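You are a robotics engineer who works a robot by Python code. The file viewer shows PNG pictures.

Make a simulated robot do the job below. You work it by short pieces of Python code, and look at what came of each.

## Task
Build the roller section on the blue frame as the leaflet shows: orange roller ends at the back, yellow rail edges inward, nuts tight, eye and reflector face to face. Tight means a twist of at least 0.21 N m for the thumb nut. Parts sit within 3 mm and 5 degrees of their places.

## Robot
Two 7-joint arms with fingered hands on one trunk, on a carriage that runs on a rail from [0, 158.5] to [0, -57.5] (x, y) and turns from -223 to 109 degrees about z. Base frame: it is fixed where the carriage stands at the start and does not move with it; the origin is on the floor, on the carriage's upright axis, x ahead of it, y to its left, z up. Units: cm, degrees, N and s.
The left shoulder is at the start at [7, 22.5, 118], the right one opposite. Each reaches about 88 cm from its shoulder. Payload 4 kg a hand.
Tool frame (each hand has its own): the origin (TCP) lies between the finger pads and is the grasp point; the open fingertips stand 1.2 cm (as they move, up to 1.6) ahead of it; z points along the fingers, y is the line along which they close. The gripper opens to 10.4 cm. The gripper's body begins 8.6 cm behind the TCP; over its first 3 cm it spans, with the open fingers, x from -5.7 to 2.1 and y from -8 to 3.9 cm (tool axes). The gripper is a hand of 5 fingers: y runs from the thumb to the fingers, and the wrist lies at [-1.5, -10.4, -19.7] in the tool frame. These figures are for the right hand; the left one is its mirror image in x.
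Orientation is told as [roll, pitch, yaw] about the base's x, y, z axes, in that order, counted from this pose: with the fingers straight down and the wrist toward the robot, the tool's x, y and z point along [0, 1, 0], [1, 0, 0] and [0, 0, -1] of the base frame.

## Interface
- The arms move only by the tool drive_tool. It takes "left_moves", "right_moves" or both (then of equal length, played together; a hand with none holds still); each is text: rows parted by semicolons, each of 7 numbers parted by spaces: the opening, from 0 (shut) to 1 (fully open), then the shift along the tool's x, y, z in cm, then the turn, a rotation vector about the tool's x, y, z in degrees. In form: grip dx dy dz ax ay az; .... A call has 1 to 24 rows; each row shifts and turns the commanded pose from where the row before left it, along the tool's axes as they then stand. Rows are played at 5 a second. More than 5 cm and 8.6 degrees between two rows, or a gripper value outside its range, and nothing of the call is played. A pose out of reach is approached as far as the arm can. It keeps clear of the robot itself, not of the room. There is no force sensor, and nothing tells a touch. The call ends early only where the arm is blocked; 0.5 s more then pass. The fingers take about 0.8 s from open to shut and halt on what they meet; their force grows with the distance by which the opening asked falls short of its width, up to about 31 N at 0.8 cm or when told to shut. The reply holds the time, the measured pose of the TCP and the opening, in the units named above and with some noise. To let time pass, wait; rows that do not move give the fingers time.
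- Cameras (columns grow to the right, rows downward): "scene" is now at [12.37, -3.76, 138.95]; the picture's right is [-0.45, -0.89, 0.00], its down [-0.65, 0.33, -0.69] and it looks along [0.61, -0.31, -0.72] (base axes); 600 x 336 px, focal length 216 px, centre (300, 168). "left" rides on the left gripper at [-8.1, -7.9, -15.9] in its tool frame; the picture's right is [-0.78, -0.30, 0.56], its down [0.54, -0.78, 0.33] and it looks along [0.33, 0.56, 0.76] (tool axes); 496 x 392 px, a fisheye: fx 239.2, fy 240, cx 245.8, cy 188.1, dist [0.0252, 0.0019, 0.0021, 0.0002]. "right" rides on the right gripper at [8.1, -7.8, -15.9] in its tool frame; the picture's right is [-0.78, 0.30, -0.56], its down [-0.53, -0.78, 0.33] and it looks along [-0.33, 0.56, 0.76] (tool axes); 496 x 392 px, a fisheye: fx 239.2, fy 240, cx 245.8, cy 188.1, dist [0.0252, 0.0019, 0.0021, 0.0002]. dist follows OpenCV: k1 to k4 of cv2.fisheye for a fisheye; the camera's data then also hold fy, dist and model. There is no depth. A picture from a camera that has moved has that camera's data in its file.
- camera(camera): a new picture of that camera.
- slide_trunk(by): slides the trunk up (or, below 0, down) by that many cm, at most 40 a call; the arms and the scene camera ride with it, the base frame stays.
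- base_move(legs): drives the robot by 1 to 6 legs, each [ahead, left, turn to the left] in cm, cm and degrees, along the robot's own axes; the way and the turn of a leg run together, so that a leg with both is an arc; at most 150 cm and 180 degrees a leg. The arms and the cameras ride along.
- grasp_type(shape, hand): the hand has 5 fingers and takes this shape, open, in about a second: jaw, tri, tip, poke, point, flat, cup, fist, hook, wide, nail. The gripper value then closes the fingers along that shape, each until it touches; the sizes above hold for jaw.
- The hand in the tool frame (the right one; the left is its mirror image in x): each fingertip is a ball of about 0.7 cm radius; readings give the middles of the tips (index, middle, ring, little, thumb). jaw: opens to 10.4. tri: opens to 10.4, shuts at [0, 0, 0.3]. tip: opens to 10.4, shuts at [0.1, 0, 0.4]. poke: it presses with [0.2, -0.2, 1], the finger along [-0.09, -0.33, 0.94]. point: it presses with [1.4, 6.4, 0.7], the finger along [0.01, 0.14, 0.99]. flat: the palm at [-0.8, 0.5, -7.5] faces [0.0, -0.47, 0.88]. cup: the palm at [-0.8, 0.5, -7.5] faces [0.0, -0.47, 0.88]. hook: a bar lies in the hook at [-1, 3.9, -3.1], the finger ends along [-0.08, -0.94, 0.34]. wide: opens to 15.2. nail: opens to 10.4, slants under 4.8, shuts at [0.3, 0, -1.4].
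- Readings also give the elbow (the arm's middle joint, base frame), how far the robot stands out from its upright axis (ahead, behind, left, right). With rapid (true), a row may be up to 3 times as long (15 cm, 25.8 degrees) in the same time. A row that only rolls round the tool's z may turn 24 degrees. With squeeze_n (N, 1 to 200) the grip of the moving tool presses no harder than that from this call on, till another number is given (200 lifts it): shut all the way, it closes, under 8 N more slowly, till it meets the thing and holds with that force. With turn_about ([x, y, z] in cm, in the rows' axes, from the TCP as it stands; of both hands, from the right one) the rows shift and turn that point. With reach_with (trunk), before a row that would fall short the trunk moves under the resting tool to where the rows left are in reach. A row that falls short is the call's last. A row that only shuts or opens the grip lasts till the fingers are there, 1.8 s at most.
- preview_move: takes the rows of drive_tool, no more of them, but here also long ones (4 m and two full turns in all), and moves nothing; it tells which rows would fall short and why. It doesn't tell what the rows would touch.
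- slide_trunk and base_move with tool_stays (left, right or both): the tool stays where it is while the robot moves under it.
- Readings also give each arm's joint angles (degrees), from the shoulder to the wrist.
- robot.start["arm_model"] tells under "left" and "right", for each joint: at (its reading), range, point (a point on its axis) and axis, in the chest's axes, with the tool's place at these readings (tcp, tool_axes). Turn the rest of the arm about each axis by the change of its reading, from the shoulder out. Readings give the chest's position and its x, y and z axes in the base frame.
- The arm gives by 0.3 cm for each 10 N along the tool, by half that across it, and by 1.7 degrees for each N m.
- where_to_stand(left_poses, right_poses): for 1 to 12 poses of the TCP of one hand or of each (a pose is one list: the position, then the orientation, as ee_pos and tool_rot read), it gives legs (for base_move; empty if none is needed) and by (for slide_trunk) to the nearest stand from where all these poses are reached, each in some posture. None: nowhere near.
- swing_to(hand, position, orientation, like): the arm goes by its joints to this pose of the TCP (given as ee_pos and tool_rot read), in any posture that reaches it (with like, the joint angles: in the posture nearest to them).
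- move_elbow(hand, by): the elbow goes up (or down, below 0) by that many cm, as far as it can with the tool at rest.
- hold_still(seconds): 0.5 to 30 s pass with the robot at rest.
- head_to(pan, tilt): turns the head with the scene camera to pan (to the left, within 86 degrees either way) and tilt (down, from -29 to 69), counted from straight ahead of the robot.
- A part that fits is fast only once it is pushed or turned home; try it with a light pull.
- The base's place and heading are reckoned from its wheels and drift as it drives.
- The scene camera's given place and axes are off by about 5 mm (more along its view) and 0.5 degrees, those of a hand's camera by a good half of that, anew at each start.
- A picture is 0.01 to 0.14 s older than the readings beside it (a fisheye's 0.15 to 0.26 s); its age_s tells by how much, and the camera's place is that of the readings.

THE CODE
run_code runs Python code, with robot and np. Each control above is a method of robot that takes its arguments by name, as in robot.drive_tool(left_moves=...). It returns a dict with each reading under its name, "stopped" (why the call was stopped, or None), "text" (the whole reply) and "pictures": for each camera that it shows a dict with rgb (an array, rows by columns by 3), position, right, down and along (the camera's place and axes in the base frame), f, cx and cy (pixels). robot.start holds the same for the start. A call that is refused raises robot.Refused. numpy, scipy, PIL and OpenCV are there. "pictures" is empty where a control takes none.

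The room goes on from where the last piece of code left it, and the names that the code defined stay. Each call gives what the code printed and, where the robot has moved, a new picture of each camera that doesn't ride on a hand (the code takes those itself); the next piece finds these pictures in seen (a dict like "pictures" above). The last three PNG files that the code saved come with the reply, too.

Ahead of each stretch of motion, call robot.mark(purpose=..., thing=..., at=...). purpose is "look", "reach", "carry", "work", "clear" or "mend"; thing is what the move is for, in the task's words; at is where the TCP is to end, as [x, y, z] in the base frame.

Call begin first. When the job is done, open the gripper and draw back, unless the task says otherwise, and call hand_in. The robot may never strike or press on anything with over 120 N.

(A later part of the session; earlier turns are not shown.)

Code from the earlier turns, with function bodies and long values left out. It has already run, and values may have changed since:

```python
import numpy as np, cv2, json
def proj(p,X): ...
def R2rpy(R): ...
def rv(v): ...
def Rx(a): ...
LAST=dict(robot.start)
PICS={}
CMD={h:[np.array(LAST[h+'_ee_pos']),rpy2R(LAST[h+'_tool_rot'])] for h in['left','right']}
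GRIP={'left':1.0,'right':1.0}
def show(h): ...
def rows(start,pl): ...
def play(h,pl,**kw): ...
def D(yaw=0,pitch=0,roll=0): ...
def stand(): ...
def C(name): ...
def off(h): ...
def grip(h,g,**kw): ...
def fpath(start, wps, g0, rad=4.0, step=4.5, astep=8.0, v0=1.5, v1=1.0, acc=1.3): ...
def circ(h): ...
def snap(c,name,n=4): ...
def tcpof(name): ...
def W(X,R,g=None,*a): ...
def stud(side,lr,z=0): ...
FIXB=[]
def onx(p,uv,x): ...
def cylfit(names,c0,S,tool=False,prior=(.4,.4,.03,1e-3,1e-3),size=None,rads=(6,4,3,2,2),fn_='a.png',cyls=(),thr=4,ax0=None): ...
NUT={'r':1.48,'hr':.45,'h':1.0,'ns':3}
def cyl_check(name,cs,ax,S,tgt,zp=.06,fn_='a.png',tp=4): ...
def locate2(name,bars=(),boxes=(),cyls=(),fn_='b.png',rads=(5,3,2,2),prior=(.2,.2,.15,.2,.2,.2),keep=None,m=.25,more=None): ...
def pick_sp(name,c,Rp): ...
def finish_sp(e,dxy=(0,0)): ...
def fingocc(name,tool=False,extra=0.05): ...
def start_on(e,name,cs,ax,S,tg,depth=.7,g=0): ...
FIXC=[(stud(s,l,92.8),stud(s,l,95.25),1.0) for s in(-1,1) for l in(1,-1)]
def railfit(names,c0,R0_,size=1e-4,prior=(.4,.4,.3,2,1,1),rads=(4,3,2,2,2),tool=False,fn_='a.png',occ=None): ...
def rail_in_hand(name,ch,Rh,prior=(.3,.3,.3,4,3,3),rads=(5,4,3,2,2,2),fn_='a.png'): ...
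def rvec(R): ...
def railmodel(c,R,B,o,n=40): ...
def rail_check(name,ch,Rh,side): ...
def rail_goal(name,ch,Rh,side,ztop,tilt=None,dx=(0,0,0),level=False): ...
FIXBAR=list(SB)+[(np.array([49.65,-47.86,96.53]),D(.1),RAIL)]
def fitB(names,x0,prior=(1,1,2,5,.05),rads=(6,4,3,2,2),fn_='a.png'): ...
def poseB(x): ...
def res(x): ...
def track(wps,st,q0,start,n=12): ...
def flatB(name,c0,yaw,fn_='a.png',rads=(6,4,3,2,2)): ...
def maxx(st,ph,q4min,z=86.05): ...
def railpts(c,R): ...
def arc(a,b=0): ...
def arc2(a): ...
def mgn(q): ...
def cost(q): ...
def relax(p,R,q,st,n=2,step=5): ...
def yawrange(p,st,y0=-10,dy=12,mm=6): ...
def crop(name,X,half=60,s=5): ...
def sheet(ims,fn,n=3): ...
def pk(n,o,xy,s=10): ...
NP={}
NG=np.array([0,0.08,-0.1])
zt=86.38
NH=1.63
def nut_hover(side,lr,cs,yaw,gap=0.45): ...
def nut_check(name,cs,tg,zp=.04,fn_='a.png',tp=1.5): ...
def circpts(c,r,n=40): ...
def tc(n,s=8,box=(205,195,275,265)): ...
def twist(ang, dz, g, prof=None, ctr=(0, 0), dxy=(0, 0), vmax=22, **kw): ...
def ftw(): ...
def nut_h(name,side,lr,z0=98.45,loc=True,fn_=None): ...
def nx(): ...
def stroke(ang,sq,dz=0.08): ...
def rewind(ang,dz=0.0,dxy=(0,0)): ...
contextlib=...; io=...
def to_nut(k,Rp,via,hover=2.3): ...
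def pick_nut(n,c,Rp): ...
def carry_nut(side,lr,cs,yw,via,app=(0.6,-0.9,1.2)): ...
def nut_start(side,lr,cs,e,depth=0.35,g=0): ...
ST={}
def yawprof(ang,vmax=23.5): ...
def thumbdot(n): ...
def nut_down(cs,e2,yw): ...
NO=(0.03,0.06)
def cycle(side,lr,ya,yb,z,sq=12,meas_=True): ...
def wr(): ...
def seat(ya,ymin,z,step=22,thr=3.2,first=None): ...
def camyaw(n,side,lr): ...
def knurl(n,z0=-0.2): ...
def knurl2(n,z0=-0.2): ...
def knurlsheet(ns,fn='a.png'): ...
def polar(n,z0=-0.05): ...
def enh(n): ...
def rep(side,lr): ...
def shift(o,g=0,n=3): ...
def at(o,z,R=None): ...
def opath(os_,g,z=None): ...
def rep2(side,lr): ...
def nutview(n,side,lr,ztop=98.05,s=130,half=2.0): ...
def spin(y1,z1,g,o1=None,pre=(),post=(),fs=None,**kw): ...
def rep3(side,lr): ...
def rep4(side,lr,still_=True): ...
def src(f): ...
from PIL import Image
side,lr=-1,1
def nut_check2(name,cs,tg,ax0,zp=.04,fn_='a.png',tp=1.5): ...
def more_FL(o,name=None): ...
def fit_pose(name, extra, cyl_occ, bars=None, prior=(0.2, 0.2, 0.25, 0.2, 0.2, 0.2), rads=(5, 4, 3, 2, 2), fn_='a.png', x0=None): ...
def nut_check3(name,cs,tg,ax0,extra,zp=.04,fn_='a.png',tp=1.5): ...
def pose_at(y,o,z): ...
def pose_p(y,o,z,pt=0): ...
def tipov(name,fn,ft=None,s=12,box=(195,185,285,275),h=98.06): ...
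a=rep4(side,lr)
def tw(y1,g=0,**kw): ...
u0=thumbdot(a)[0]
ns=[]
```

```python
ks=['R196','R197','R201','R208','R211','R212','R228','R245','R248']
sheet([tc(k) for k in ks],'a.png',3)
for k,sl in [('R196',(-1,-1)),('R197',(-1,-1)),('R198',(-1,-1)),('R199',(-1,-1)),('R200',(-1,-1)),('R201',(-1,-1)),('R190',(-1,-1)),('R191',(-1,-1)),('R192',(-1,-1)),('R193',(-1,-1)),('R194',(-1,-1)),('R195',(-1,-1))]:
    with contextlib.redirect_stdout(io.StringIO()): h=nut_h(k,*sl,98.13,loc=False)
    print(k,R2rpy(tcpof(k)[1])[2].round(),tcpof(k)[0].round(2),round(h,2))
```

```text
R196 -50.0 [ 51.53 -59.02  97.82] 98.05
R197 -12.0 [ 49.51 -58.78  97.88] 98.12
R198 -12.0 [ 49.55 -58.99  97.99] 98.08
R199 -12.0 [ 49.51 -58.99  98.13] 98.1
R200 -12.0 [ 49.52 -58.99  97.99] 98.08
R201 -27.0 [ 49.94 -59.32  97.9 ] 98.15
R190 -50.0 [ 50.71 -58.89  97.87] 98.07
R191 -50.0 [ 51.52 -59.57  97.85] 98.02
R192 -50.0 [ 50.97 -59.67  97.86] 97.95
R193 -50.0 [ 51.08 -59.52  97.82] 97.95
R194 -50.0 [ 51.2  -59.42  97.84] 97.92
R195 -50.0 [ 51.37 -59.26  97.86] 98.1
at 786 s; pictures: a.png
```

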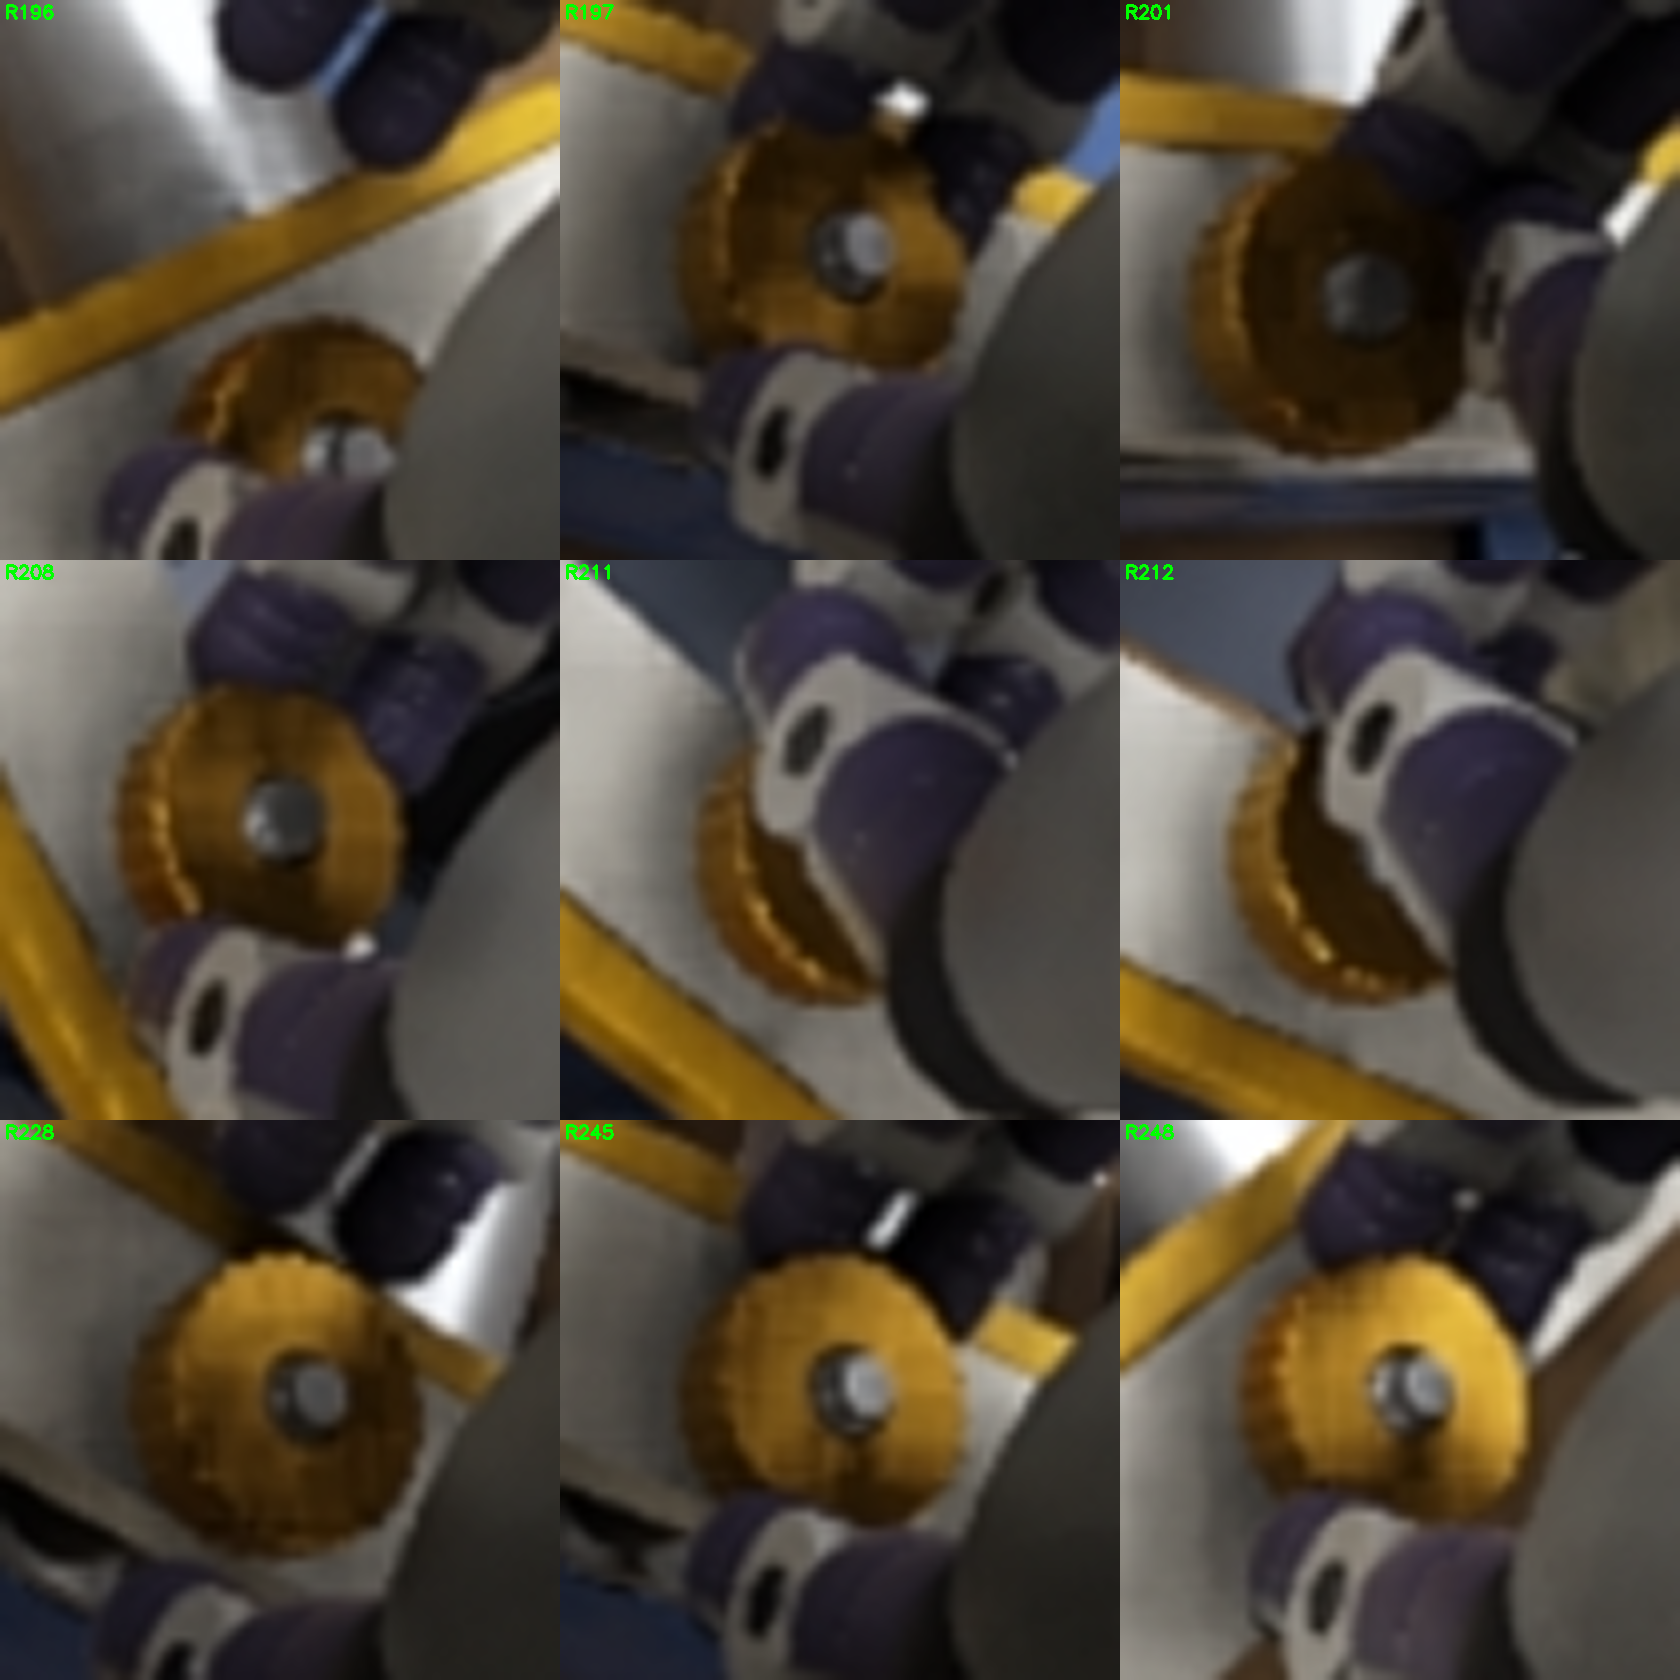

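```python
ST.update(R=D(0),y0=0)
ST['C']=np.array([49.38,-37.07])
spin(55,98.42,0.37,o1=NO,pre=(0.37,))
n=nx(); snap('right',n); show('right')
with contextlib.redirect_stdout(io.StringIO()): h=nut_h(n,side,lr,98.05)
t,R=tcpof(n); print(h,R.T@(stud(side,lr,h)-t),t)
d=R.T@(stud(side,lr,h)-t)
if np.abs(d[:2]).max()<0.25 and -0.2<d[2]<0.2:
    grip('right',0,squeeze_n=18); a=rep4(side,lr); ns=[a]; u0=thumbdot(a)[0]
    if circ('right')[1]>1.85:
        for yy in (35,15,-5):
            tw(yy); ns.append(rep4(side,lr)); d=thumbdot(ns[-1])[0]-u0; print('   thumb',round(d,1),ftw()[0])
            if d>2.0 or LAST['right_fingertips'][4][2]<0.05 or circ('right')[1]<1.8: break
    sheet([tc(k) for k in ns],'b.png',2); print(ST['sum'])
```

```text
right t 789.0 pos [ 49.67 -37.2   98.08] rot [-0.3, -0.2, 55.3] gap 3.93 | meas-cmd [ 0.3  -0.06 -0.34] [-0.01 -0.36  0.3 ] 
   q [99.1, 44.0, -125.4, 119.8, 40.7, -39.9, 69.1] elbow [46.97, -74.47, 133.28] chest [-0.13, -45.04, 130.42]
97.9416463939018 [ 0.12064141 -0.00410304  0.09212474] [ 49.74636829 -37.12986083  98.0353181 ]
R250 y 55 z 97.93 98.08 circ [ 0.26 -0.01] 1.98 lag cam 0.21 read 0.20 off [-0.29  0.15  0.34] [[1.0, 1.82, 0.41], [-0.89, 1.6, 0.43], [-0.02, -1.97, 0.25]]
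R251 y 35 z 98.07 98.07 circ [ 0.17 -0.07] 1.97 lag cam 0.29 read 0.40 off [-0.21  0.24  0.35] [[0.93, 1.75, 0.37], [-0.91, 1.58, 0.32], [-0.2, -2.01, 0.34]]
   thumb 2.0 3.3
R252 y 15 z 98.03 98.11 circ [-0.02 -0.1 ] 1.93 lag cam 0.41 read 0.40 off [-0.18  0.28  0.31] [[0.97, 1.55, 0.42], [-0.87, 1.63, 0.39], [-0.18, -2.02, 0.37]]
   thumb 2.3 3.6
1561
at 794 s; pictures: scene, b.png
```

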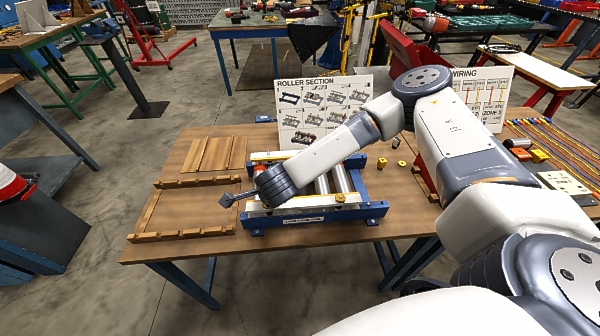

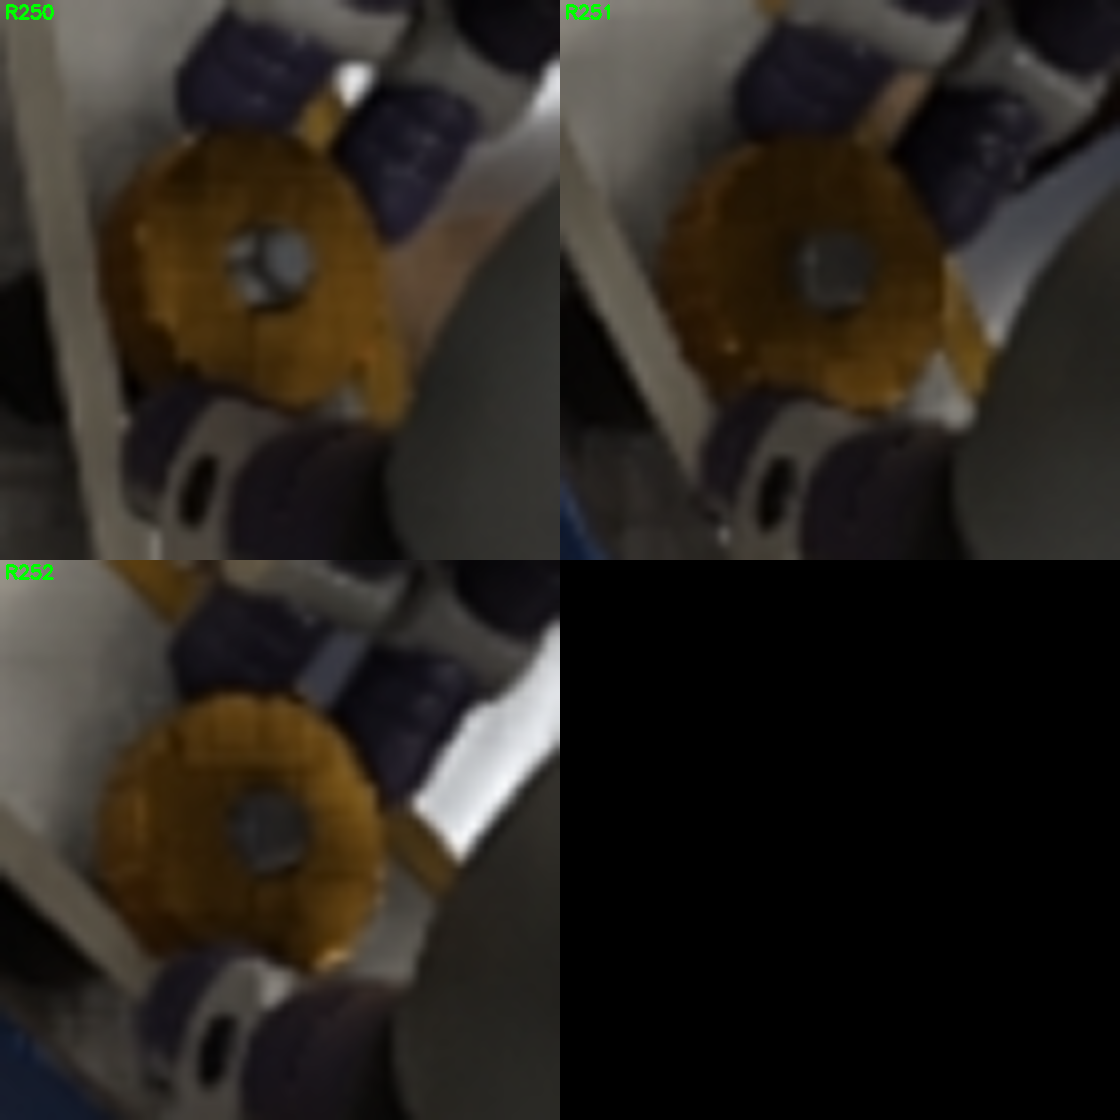

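```python
ns=[ns[-1]]
for yy in (-3,-21):
    tw(yy); ns.append(rep4(side,lr)); d=thumbdot(ns[-1])[0]-u0; print('   thumb',round(d,1),ftw()[0])
    if d>3.4 or LAST['right_fingertips'][4][2]<0.05 or circ('right')[1]<1.8: break
sheet([tc(k) for k in ns],'b.png',2); print(ST['sum'])
```

```text
R253 y -3 z 98.03 98.1 circ [ 0.02 -0.15] 1.99 lag cam 0.56 read 0.50 off [-0.1   0.32  0.32] [[0.94, 1.61, 0.41], [-0.87, 1.63, 0.39], [-0.09, -2.13, 0.32]]
   thumb 2.0 1.9
R254 y -21 z 98.03 98.06 circ [-0.29 -0.1 ] 1.86 lag cam 0.15 read 0.00 off [0.49 0.49 0.37] [[0.81, 1.4, 0.42], [-0.74, 1.7, 0.37], [0.9, -1.54, 0.18]]
   thumb -0.4 -15.6
1597
at 798 s; pictures: scene, b.png
```

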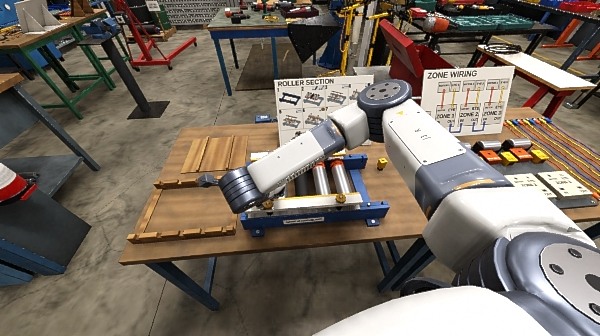

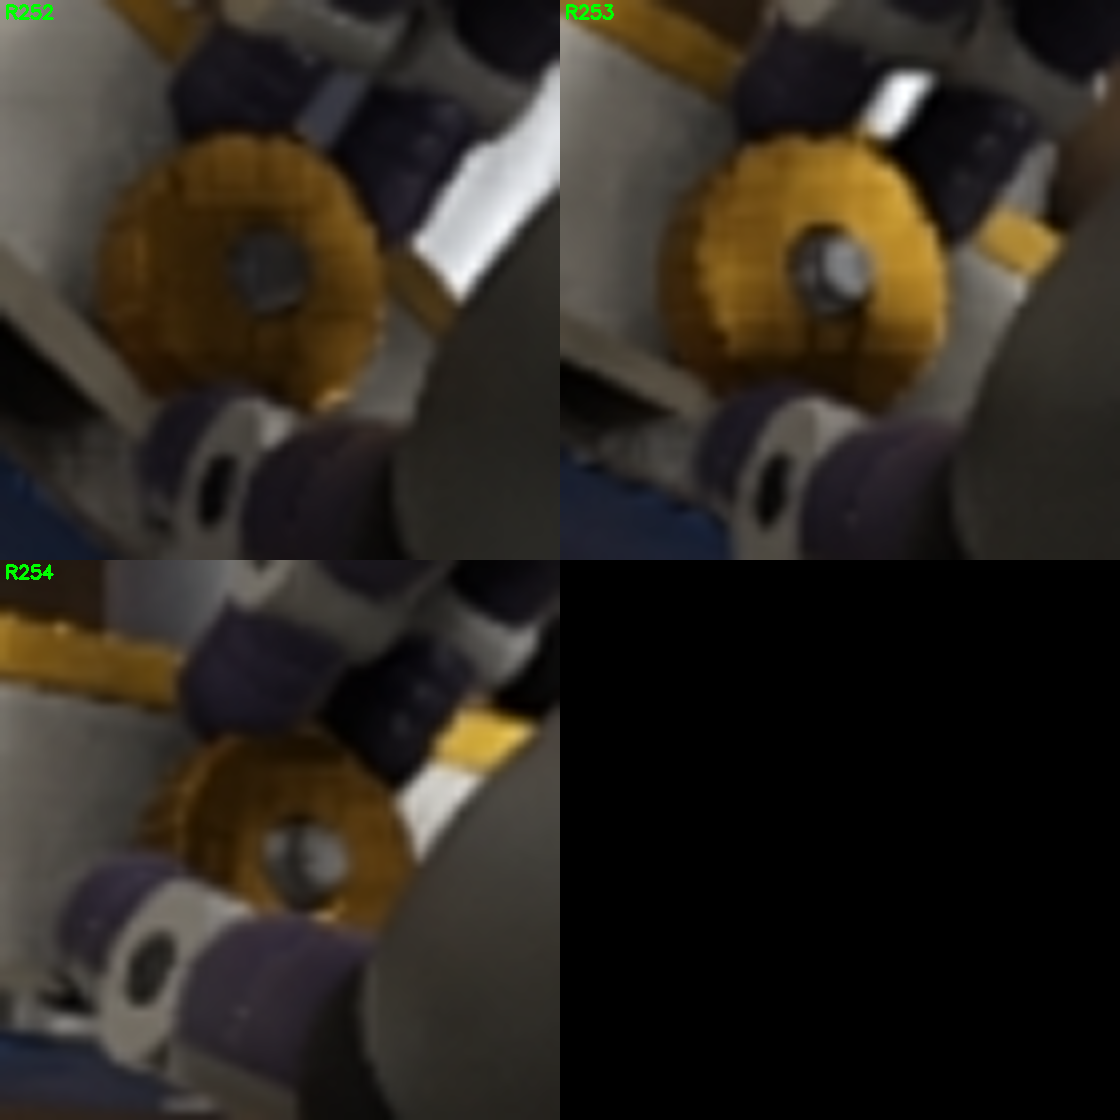

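```python
ST['z']=98.38
pl=[(*pose_p(-21,NO,98.42),0.37)]*2+[(*pose_p(-21,(0.03,oy),98.38),0.37) for oy in (0.45,0.9,1.3,1.6,1.75)]
play('right',pl,squeeze_n=30); ST['o']=np.array([0.03,1.75])
def rep5():
    n=rep4(side,lr); t,R=tcpof(n); d=R.T@(stud(side,lr,97.6)-t); ft=np.array(LAST['right_fingertips'])
    print('    nut in tool',d.round(2),'finger dist',np.linalg.norm(ft[:2,:2]-d[:2],axis=1).round(2)); return n
a=rep5(); sheet([tc(a)],'b.png',1)
```

```text
R255 y -21 z 97.95 98.05 circ [-0.41  0.18] 2.88 lag cam 0.07 read 0.00 off [0.16 0.95 0.34] [[0.91, 2.74, 0.4], [-0.83, 3.03, 0.47], [-0.01, -2.67, 0.32]]
    nut in tool [-0.11  1.26  0.37] finger dist [1.8  1.91]
at 801 s; pictures: scene, b.png
```

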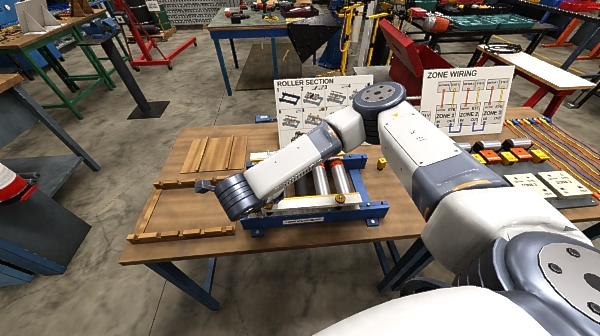

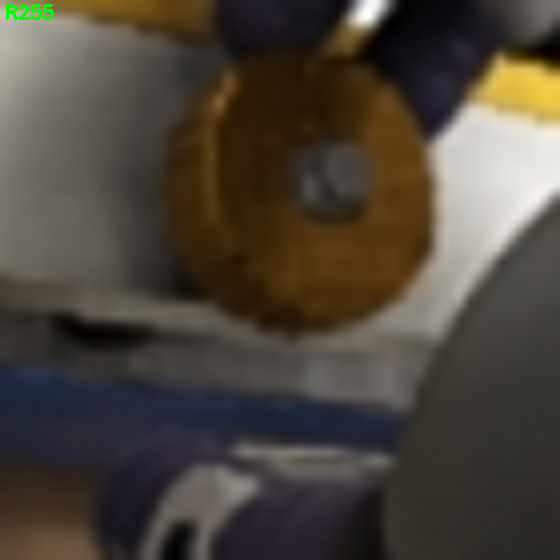

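```python
ns=[a]
for yy in (-37,-53):
    tw(yy,0.37); ns.append(rep5())
    ft=np.array(LAST['right_fingertips'])
    if ft[0,0]>1.5 or ft[1,0]<-1.5: break
sheet([tc(k) for k in ns],'b.png',2)
```

```text
R256 y -37 z 98.09 98.0 circ [-0.54  0.08] 2.8 lag cam 0.42 read 0.50 off [0.42 0.95 0.39] [[0.89, 2.5, 0.36], [-0.76, 2.88, 0.31], [-0.01, -2.67, 0.32]]
    nut in tool [-0.38  1.12  0.5 ] finger dist [1.88 1.8 ]
R257 y -53 z 97.99 98.09 circ [0.09 0.04] 2.71 lag cam 0.17 read 0.10 off [0.39 1.   0.3 ] [[0.92, 2.62, 0.41], [-1.0, 2.52, 0.41], [-0.01, -2.67, 0.32]]
    nut in tool [-0.31  0.95  0.4 ] finger dist [2.07 1.72]
at 804 s; pictures: scene, b.png
```

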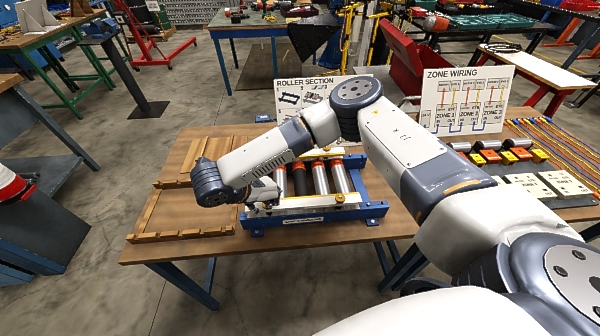

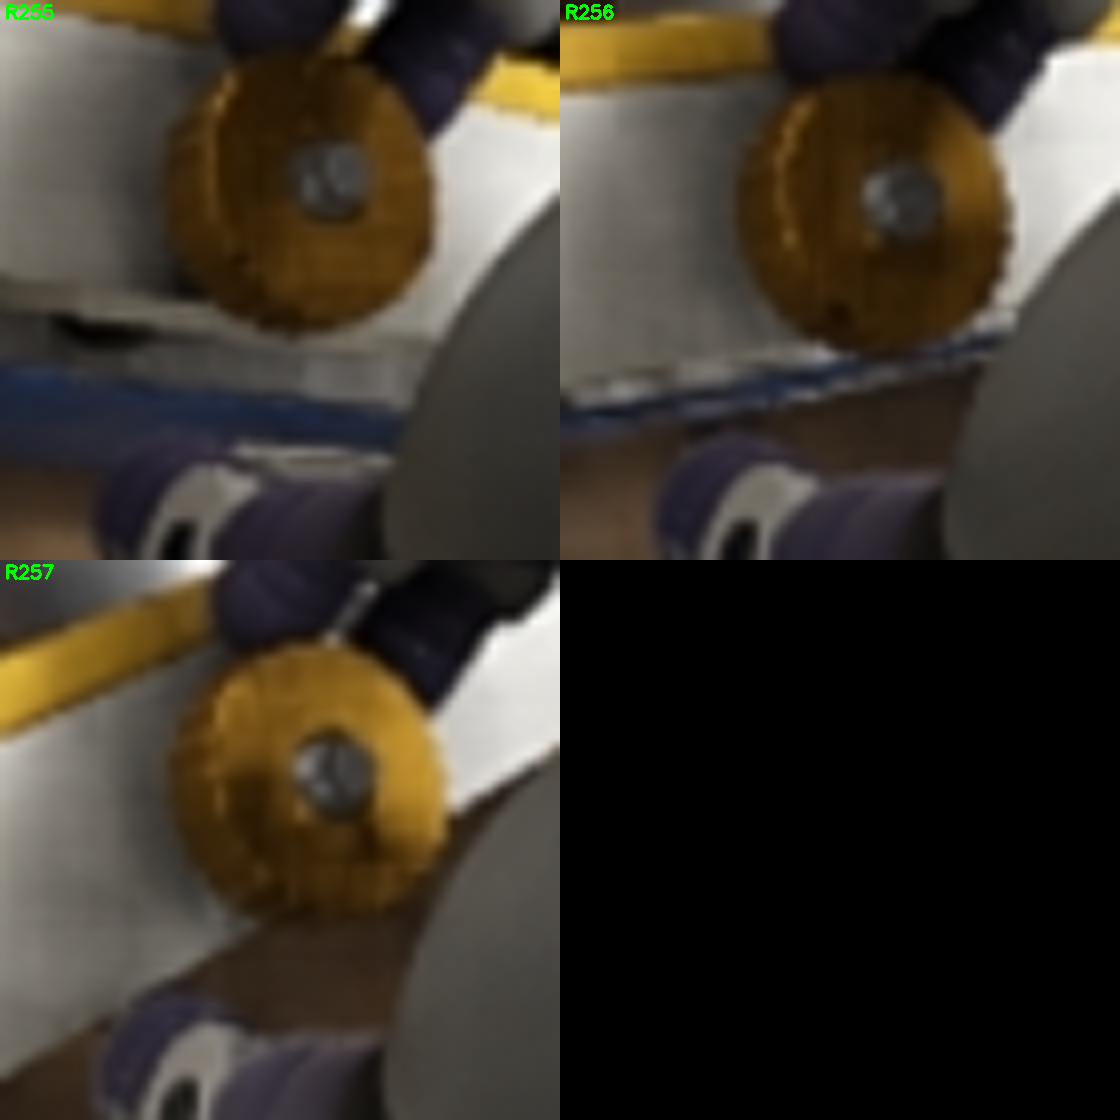

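```python
from scipy.ndimage import map_coordinates, gaussian_filter1d
def knurl(name,side,lr,h=98.05,rr=(1.3,1.38,1.46),dz=(0,),fit=True):
    s=stud(side,lr,h)
    with contextlib.redirect_stdout(io.StringIO()):
        locate2(name,FIXBAR,FIXB,FIXC+[(s,s-[0,0,NH],NUT['r'])],fn_=None)
        c,_=cylfit(name,s,NUT,prior=(.15,.15,.1,1e-3,1e-3),rads=(4,3,2,2),fn_=None)
    p=C(name); g=p['rgb'].astype(float).mean(2); th=np.radians(np.arange(0,360,1.0)); out=[]
    for r,z in [(1.55,0),(1.5,0),(1.45,0),(1.4,0),(1.35,0),(1.3,0),(1.25,0),(1.44,-.15),(1.44,-.3),(1.44,-.45),(1.44,-.6),(1.44,-.75),(1.44,-.9),(1.46,-.96),(1.52,-.96)]:
        X=c+np.stack([r*np.cos(th),r*np.sin(th),0*th+z],1); uv=proj(p,X); out.append(map_coordinates(g,[uv[:,1],uv[:,0]],order=3))
    return np.array(out)
ks=['R243','R244','R245','R246','R247','R248','R250','R251','R252','R253','R254','R255','R256','R257']
KN={k:knurl(k,-1,1) for k in ks}
ims=[]
for k in ks:
    a=KN[k]; hp=a-gaussian_filter1d(a,7,axis=1,mode='wrap'); im=np.clip(128+hp*14,0,255).astype(np.uint8)
    im=cv2.resize(im,(1440,75),interpolation=cv2.INTER_LINEAR); im=np.dstack([im]*3); cv2.putText(im,k+' %.0f'%R2rpy(tcpof(k)[1])[2],(5,15),0,.5,(0,255,0),1); ims+= [im,np.zeros((4,1440,3),np.uint8)]
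Image.fromarray(np.vstack(ims)).save('a.png')
sp=sum(np.abs(np.fft.rfft(KN[k]-gaussian_filter1d(KN[k],7,axis=1,mode='wrap'),axis=1))**2 for k in ks)
print(np.round(np.sqrt(sp[2:6].sum(0))[10:50]).astype(int)); print(np.round(np.sqrt(sp[7:13].sum(0))[10:50]).astype(int))
```

```text
[1965 2159 2270 2233 1469 1730 1919 1752 1668 1821 1976 1884 2247 1786 1945 1299 1381 1018  867  926  666  851  665  666  540  546  531  501  459
  492  343  312  346  329  297  298  264  182  192  177]
[1865 1735 2070 2415 2559 2630 2576 2496 2286 1922 1856 1658 1632 1949 1852 1599 1480 1007  996  944  934  778  839  748  646  614  476  500  442
  398  373  385  323  318  249  266  221  224  175  180]
at 804 s; pictures: a.png
```

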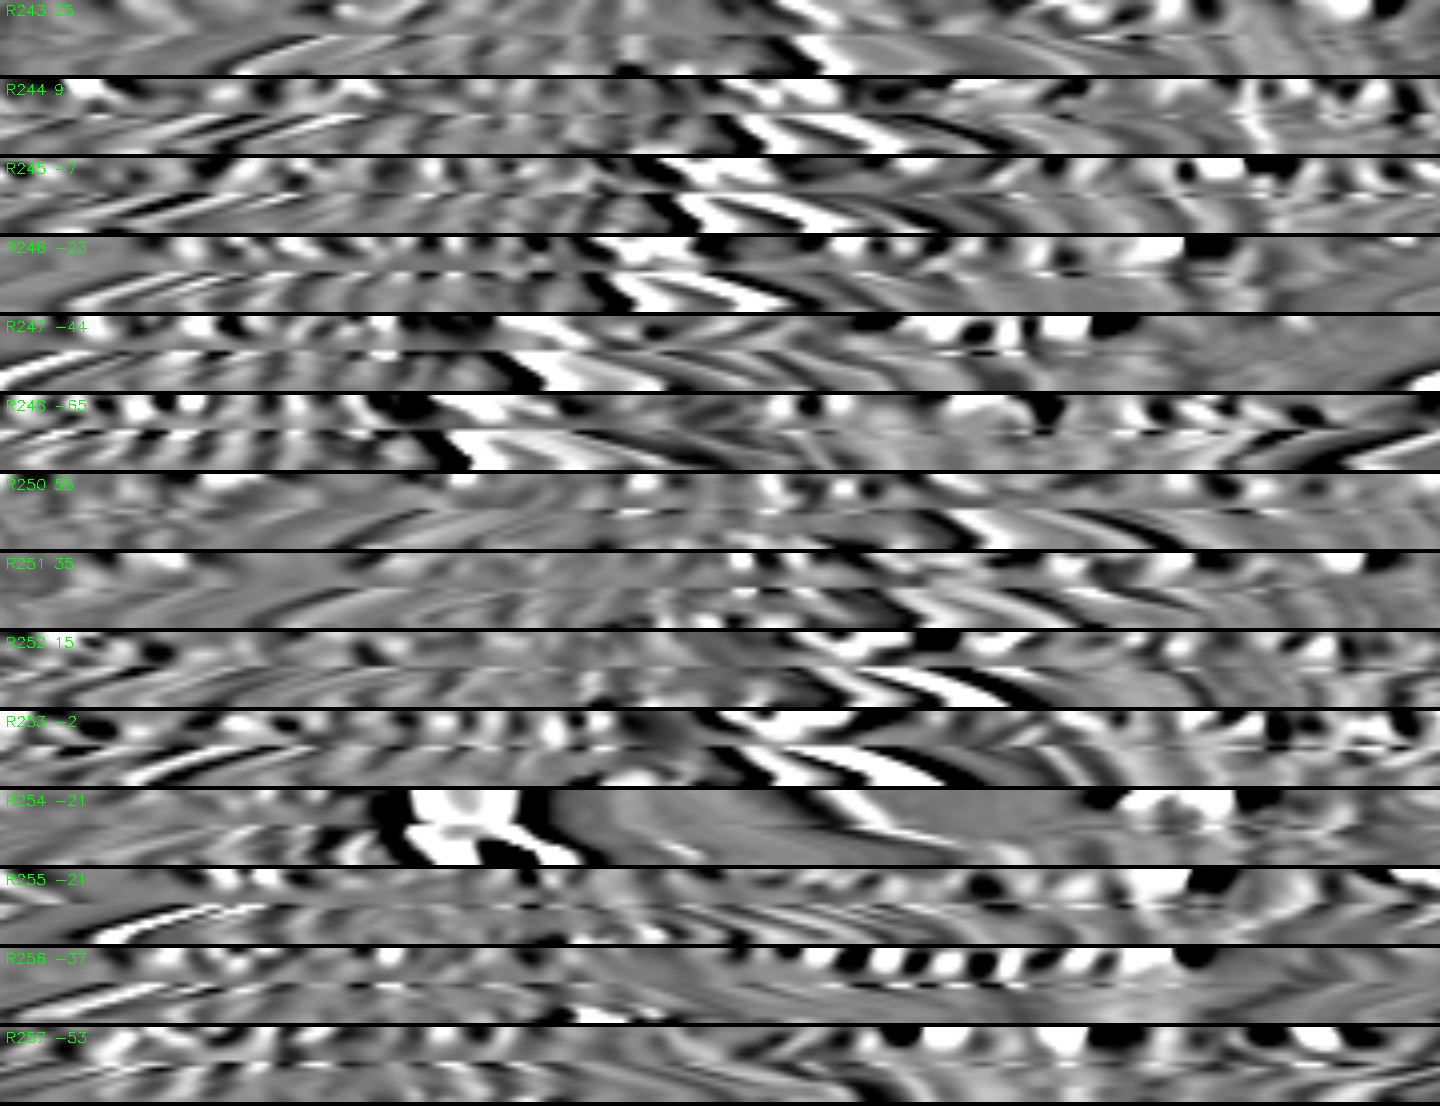

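```python
def kphase(k,a,side,lr,N=24,rows_=slice(8,12),half=42,ctr=0):
    p=C(k); d=p['position']-stud(side,lr,98); az=np.degrees(np.arctan2(d[1],d[0]))+ctr; th=np.arange(360.)
    w=np.cos(np.clip(((th-az+180)%360-180)/half,-1,1)*np.pi/2)**2
    x=a[rows_].mean(0); x=np.log(np.maximum(x,3)); x=x-gaussian_filter1d(x,7,mode='wrap')
    z=(w*x*np.exp(-1j*np.radians(N*th))).sum()/w.sum()
    return z,az
for N in (20,22,24,26,28,30,32):
    print(N,np.mean([abs(kphase(k,KN[k],-1,1,N,ctr=-15)[0]) for k in ks]).round(4))
for N in (24,28):
  for k in ks:
    z,az=kphase(k,KN[k],-1,1,N,ctr=-15); y=R2rpy(tcpof(k)[1])[2]; P=360/N
    ph=(-np.degrees(np.angle(z))/N)%P
    print(N,k,'yaw %.0f az %.0f amp %.3f phase world %.1f  hand %.1f'%(y,az,abs(z),ph,(ph-y)%P))
```

```text
20 0.026
22 0.032
24 0.032
26 0.0264
28 0.0186
30 0.0111
32 0.0073
24 R243 yaw 25 az 145 amp 0.042 phase world 8.4  hand 12.9
24 R244 yaw 9 az 130 amp 0.041 phase world 9.6  hand 0.3
24 R245 yaw -7 az 114 amp 0.035 phase world 10.1  hand 1.9
24 R246 yaw -23 az 98 amp 0.034 phase world 8.4  hand 1.1
24 R247 yaw -44 az 77 amp 0.037 phase world 1.3  hand 0.2
24 R248 yaw -65 az 56 amp 0.054 phase world 13.6  hand 3.2
24 R250 yaw 55 az -184 amp 0.023 phase world 9.7  hand 14.5
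24 R251 yaw 35 az 156 amp 0.033 phase world 14.6  hand 9.3
24 R252 yaw 15 az 136 amp 0.034 phase world 12.8  hand 12.4
24 R253 yaw -2 az 119 amp 0.021 phase world 13.3  hand 0.7
24 R254 yaw -21 az 99 amp 0.051 phase world 14.7  hand 5.6
24 R255 yaw -21 az 104 amp 0.009 phase world 4.6  hand 10.5
24 R256 yaw -37 az 87 amp 0.009 phase world 6.2  hand 12.8
24 R257 yaw -53 az 71 amp 0.024 phase world 3.3  hand 11.1
28 R243 yaw 25 az 145 amp 0.025 phase world 2.7  hand 2.9
28 R244 yaw 9 az 130 amp 0.023 phase world 1.4  hand 4.8
28 R245 yaw -7 az 114 amp 0.024 phase world 12.7  hand 6.6
28 R246 yaw -23 az 98 amp 0.019 phase world 8.5  hand 5.4
28 R247 yaw -44 az 77 amp 0.009 phase world 11.7  hand 4.1
28 R248 yaw -65 az 56 amp 0.028 phase world 6.5  hand 6.8
28 R250 yaw 55 az -184 amp 0.005 phase world 7.5  hand 3.7
28 R251 yaw 35 az 156 amp 0.020 phase world 9.0  hand 12.3
28 R252 yaw 15 az 136 amp 0.023 phase world 5.6  hand 3.1
28 R253 yaw -2 az 119 amp 0.012 phase world 2.8  hand 5.3
28 R254 yaw -21 az 99 amp 0.039 phase world 0.2  hand 8.2
28 R255 yaw -21 az 104 amp 0.008 phase world 10.7  hand 5.9
28 R256 yaw -37 az 87 amp 0.012 phase world 8.7  hand 6.7
28 R257 yaw -53 az 71 amp 0.013 phase world 11.0  hand 12.4
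at 804 s; pictures: none, as the robot has not moved
```

```python
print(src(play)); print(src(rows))
z=ST['z']
pl=[(*pose_p(-53,(0.03,1.1),z),0.37),(*pose_p(-51,(0.03,0.5),z),0.37)]
pl+=[(*pose_p(yy,(0.03,0.4),z),0.37) for yy in (-43,-35,-27,-19)]
pl+=[(*pose_p(-14,(0.1,0.7),z),0.37)]+[(*pose_p(-13,(0.15,oy),z),0.37) for oy in (1.2,1.7,2.0,2.15)]
play('right',pl); ST.update(y=-13,o=np.array([0.15,2.15]))
a=rep5()
ft=np.array(LAST['right_fingertips'])
if ft[0,0]<1.4 and ft[1,0]>-1.4:
    play('right',[(*pose_p(yy,ST['o'],z),0.37) for yy in (-21,-37,-53)],rapid=True); ST['y']=-53
    print('at once',wr(),(CMD['right'][1].T@off('right')).round(2),LAST['right_fingertips'][:2])
    b=rep5(); sheet([tc('R257'),tc(a),tc(b)],'b.png',2)
    for k in (a,b):
        KN[k]=knurl(k,-1,1); zz,az=kphase(k,KN[k],-1,1,24,ctr=-15); print(k,'amp %.3f phase %.1f'%(abs(zz),(-np.degrees(np.angle(zz))/24)%15))
```

```text
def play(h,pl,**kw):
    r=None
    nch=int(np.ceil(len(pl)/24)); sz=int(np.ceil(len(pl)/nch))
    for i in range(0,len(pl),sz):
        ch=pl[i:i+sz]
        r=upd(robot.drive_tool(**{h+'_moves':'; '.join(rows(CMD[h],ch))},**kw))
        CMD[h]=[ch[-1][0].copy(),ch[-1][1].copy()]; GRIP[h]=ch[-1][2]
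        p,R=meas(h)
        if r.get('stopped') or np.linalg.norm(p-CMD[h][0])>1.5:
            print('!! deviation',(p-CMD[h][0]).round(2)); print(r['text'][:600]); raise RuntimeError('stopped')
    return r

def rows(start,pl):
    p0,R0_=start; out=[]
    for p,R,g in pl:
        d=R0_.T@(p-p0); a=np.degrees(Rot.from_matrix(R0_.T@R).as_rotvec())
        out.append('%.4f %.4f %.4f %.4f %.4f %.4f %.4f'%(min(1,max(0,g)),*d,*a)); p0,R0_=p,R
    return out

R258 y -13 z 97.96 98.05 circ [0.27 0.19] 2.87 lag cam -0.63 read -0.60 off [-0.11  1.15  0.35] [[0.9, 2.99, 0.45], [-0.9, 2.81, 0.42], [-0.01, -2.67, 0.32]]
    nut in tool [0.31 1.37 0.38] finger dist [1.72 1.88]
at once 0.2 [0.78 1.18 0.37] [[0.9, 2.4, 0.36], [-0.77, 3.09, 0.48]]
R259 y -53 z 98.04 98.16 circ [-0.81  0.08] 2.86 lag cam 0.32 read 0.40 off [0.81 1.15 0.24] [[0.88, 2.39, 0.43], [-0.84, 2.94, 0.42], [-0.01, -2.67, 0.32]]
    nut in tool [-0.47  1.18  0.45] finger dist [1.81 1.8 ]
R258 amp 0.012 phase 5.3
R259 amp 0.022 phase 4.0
at 808 s; pictures: scene, b.png
```

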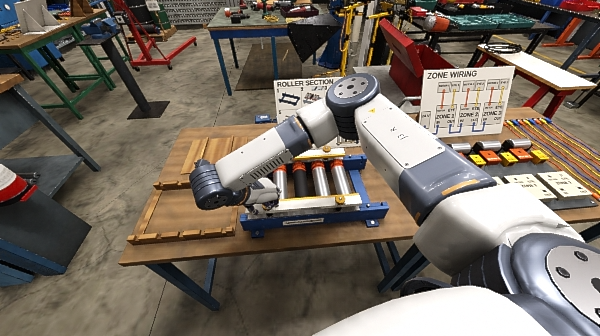

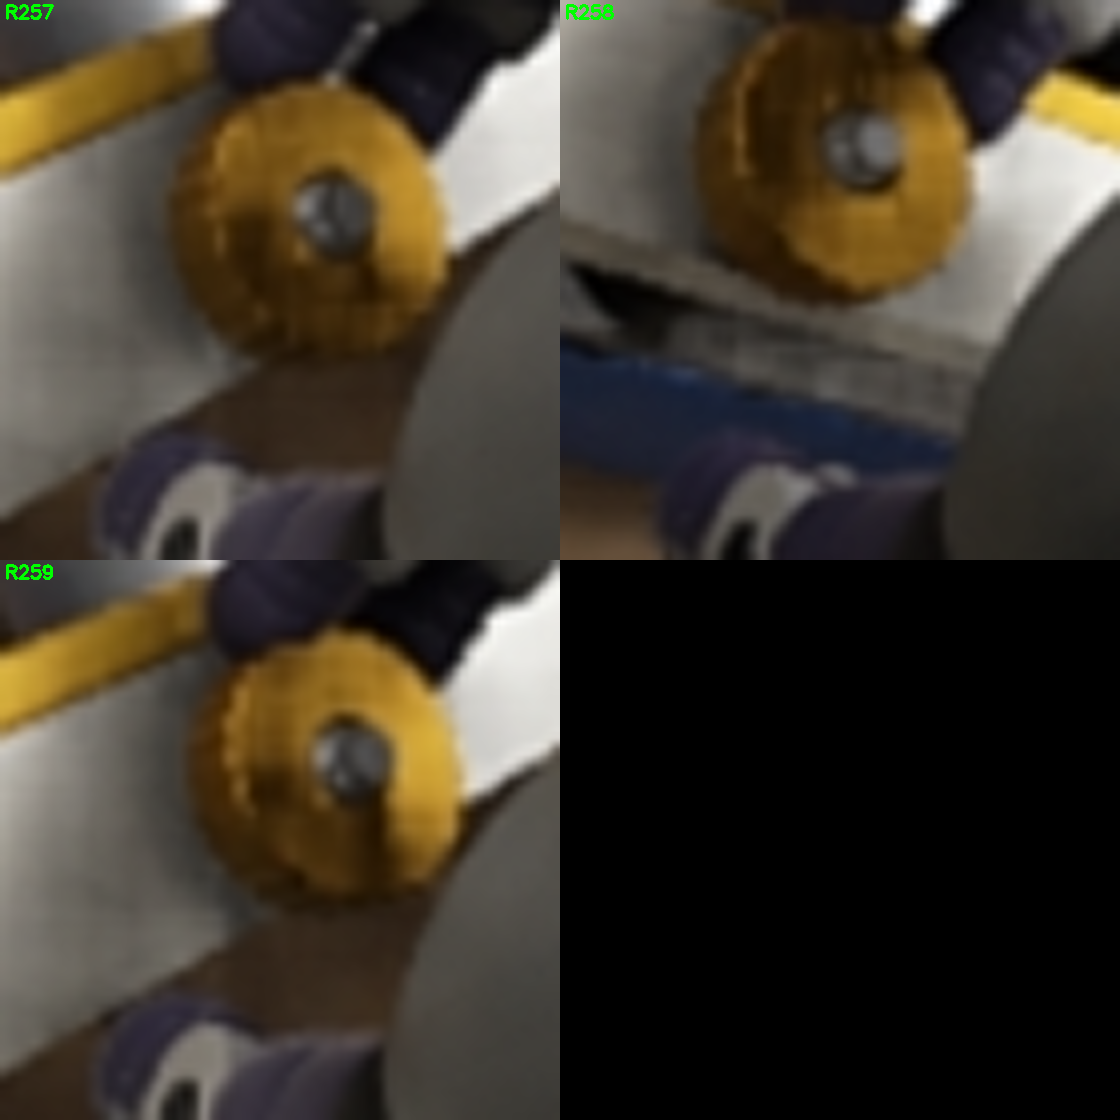

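```python
FIXC.append((stud(-1,1,98.1),stud(-1,1,96.56),1.46))
z=ST['z']
Rp=Rx(-7)@D(5)
p1,R1=pose_p(-53,(-0.35,1.2),z); p2,_=pose_p(-53,(-0.35,0.4),z+0.1); p3,_=pose_p(-53,(-0.2,0.2),z+2.8)
via=[(p1,R1,0.37,.3),(p2,R1,0.37,.4),(p3,R1,0.39,1.5),W([56,-52,103.5],D(-38),0.39,6),W([69.5,-82,102],Rx(-4)@D(-3),0.39,6),W([72.3,-89.8,95],Rp,0.39,3)]
X=np.array([*NP['n3'][:2],zt])-Rp@NG
print(track(via+[W(X+[0,0,2.3],Rp,.39),W(X,Rp,.39)],stand(),LAST['right_joint angles'],CMD['right']))
pl=fpath(CMD['right'],via+[W(X+[0,0,2.3],Rp,.39),W(X,Rp,.39)],.39)
print(robot.preview_move(right_moves='; '.join(rows(CMD['right'],pl[::-1][::2][::-1])))['text'][:400])
```

```text
[(15, 99, 0.01), (24, 108, 0.01), (40, 117, 0.0), (57, 120, 0.0), (71, 117, 0.0), (82, 108, 0.0), (87, 94, 0.01), (82, 76, 0.0), (74, 62, 0.01), (71, 56, 0.0)]
every row is in reach
right fingertips at the last pose, as now bent (base frame): [[75.2, -90.2, 85.5], [75.9, -91.9, 85.7], [72.4, -93.1, 91.9], [72.4, -94.1, 92.6], [70.2, -91.5, 85.7]]
at 808 s; pictures: scene
```

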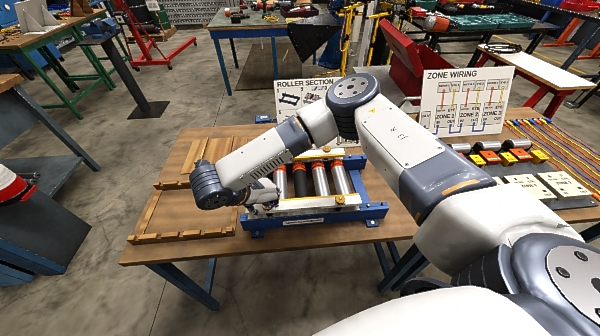

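```python
import re,ast
from scipy.optimize import least_squares
def resync(h='right',ds=None,apply=True):
    p0,R0_=CMD[h]; ft=np.array(LAST[h+'_fingertips']); obs=[]
    if ds is None: ds=[(0,0,0),(0,0,13.03),(11.37,0,5),(-9.21,0,8),(0,-25.13,5.17),(7.77,-33.3,10.04),(0,11.61,6),(3.33,-17.55,21.7),(-7.1,-12.26,14.4)]
    for d in ds:
        dt=R0_.T@np.array(d,float)
        t=robot.preview_move(**{h+'_moves':'%.3f %.4f %.4f %.4f 0 0 0'%(GRIP[h],*dt)})['text']
        m=re.search(h+r' fingertips at the last pose.*?: (\[\[.*?\]\])',t)
        if 'every row is in reach' in t and m: obs.append((dt,np.array(ast.literal_eval(m.group(1)))))
    def f(x):
        R=rv(x[3:6])@R0_; return np.concatenate([(p0+x[:3]+(dt+ft)@R.T-T).ravel() for dt,T in obs])
    s=least_squares(f,np.zeros(6)); print(len(obs),'dp',s.x[:3].round(2),'dr',s.x[3:].round(2),'rms',np.sqrt(np.mean(s.fun**2)).round(3))
    if apply: CMD[h]=[p0+s.x[:3],rv(s.x[3:])@R0_]
    return s.x
dx=resync(apply=False); print(off('right'))
```

```text
9 dp [ 0.31 -0.   -0.29] dr [ 0.06 -0.12  0.26] rms 0.044
[ 1.34369763 -0.42679409 -0.22      ]
at 808 s; pictures: scene
```

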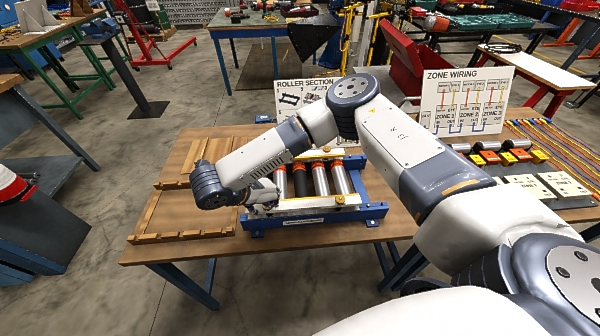

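```python
dx=resync()
dR=rv(dx[3:]); via=[(p+dx[:3],dR@R,g,r) for p,R,g,r in via[:3]]+via[3:]
robot.mark(purpose='clear',thing='thumb nut',at=[float(v) for v in via[2][0].round(1)])
n,c=to_nut('n3',Rp,via)
Image.fromarray(PICS[n]['rgb']).resize((992,784)).save('c.png')
```

```text
9 dp [ 0.31 -0.   -0.29] dr [ 0.06 -0.12  0.26] rms 0.044
right t 813.2 pos [ 72.42 -91.15  88.29] rot [-7.3, 0.5, 4.9] gap 4.05 | meas-cmd [ 0.16  0.22 -0.29] [-0.32 -0.14 -0.03] 
   q [78.0, 75.4, -120.3, 60.6, 98.9, -16.1, 3.8] elbow [36.2, -90.0, 127.04] chest [0.0, -45.09, 130.19]
fit [-0.09 -0.06  0.07  0.01 -0.   -0.02] sd [0.08 0.06 0.09 0.17 0.19 0.19] [(20, 0.2)]
cyl top [ 72.25 -91.24  86.38] bottom [ 72.25 -91.24  85.42] tilt [-0. -0.] n 54 res 0.35 
R260 [0.21 0.03 2.04]
at 813 s; pictures: scene, b.png, a.png, c.png
```

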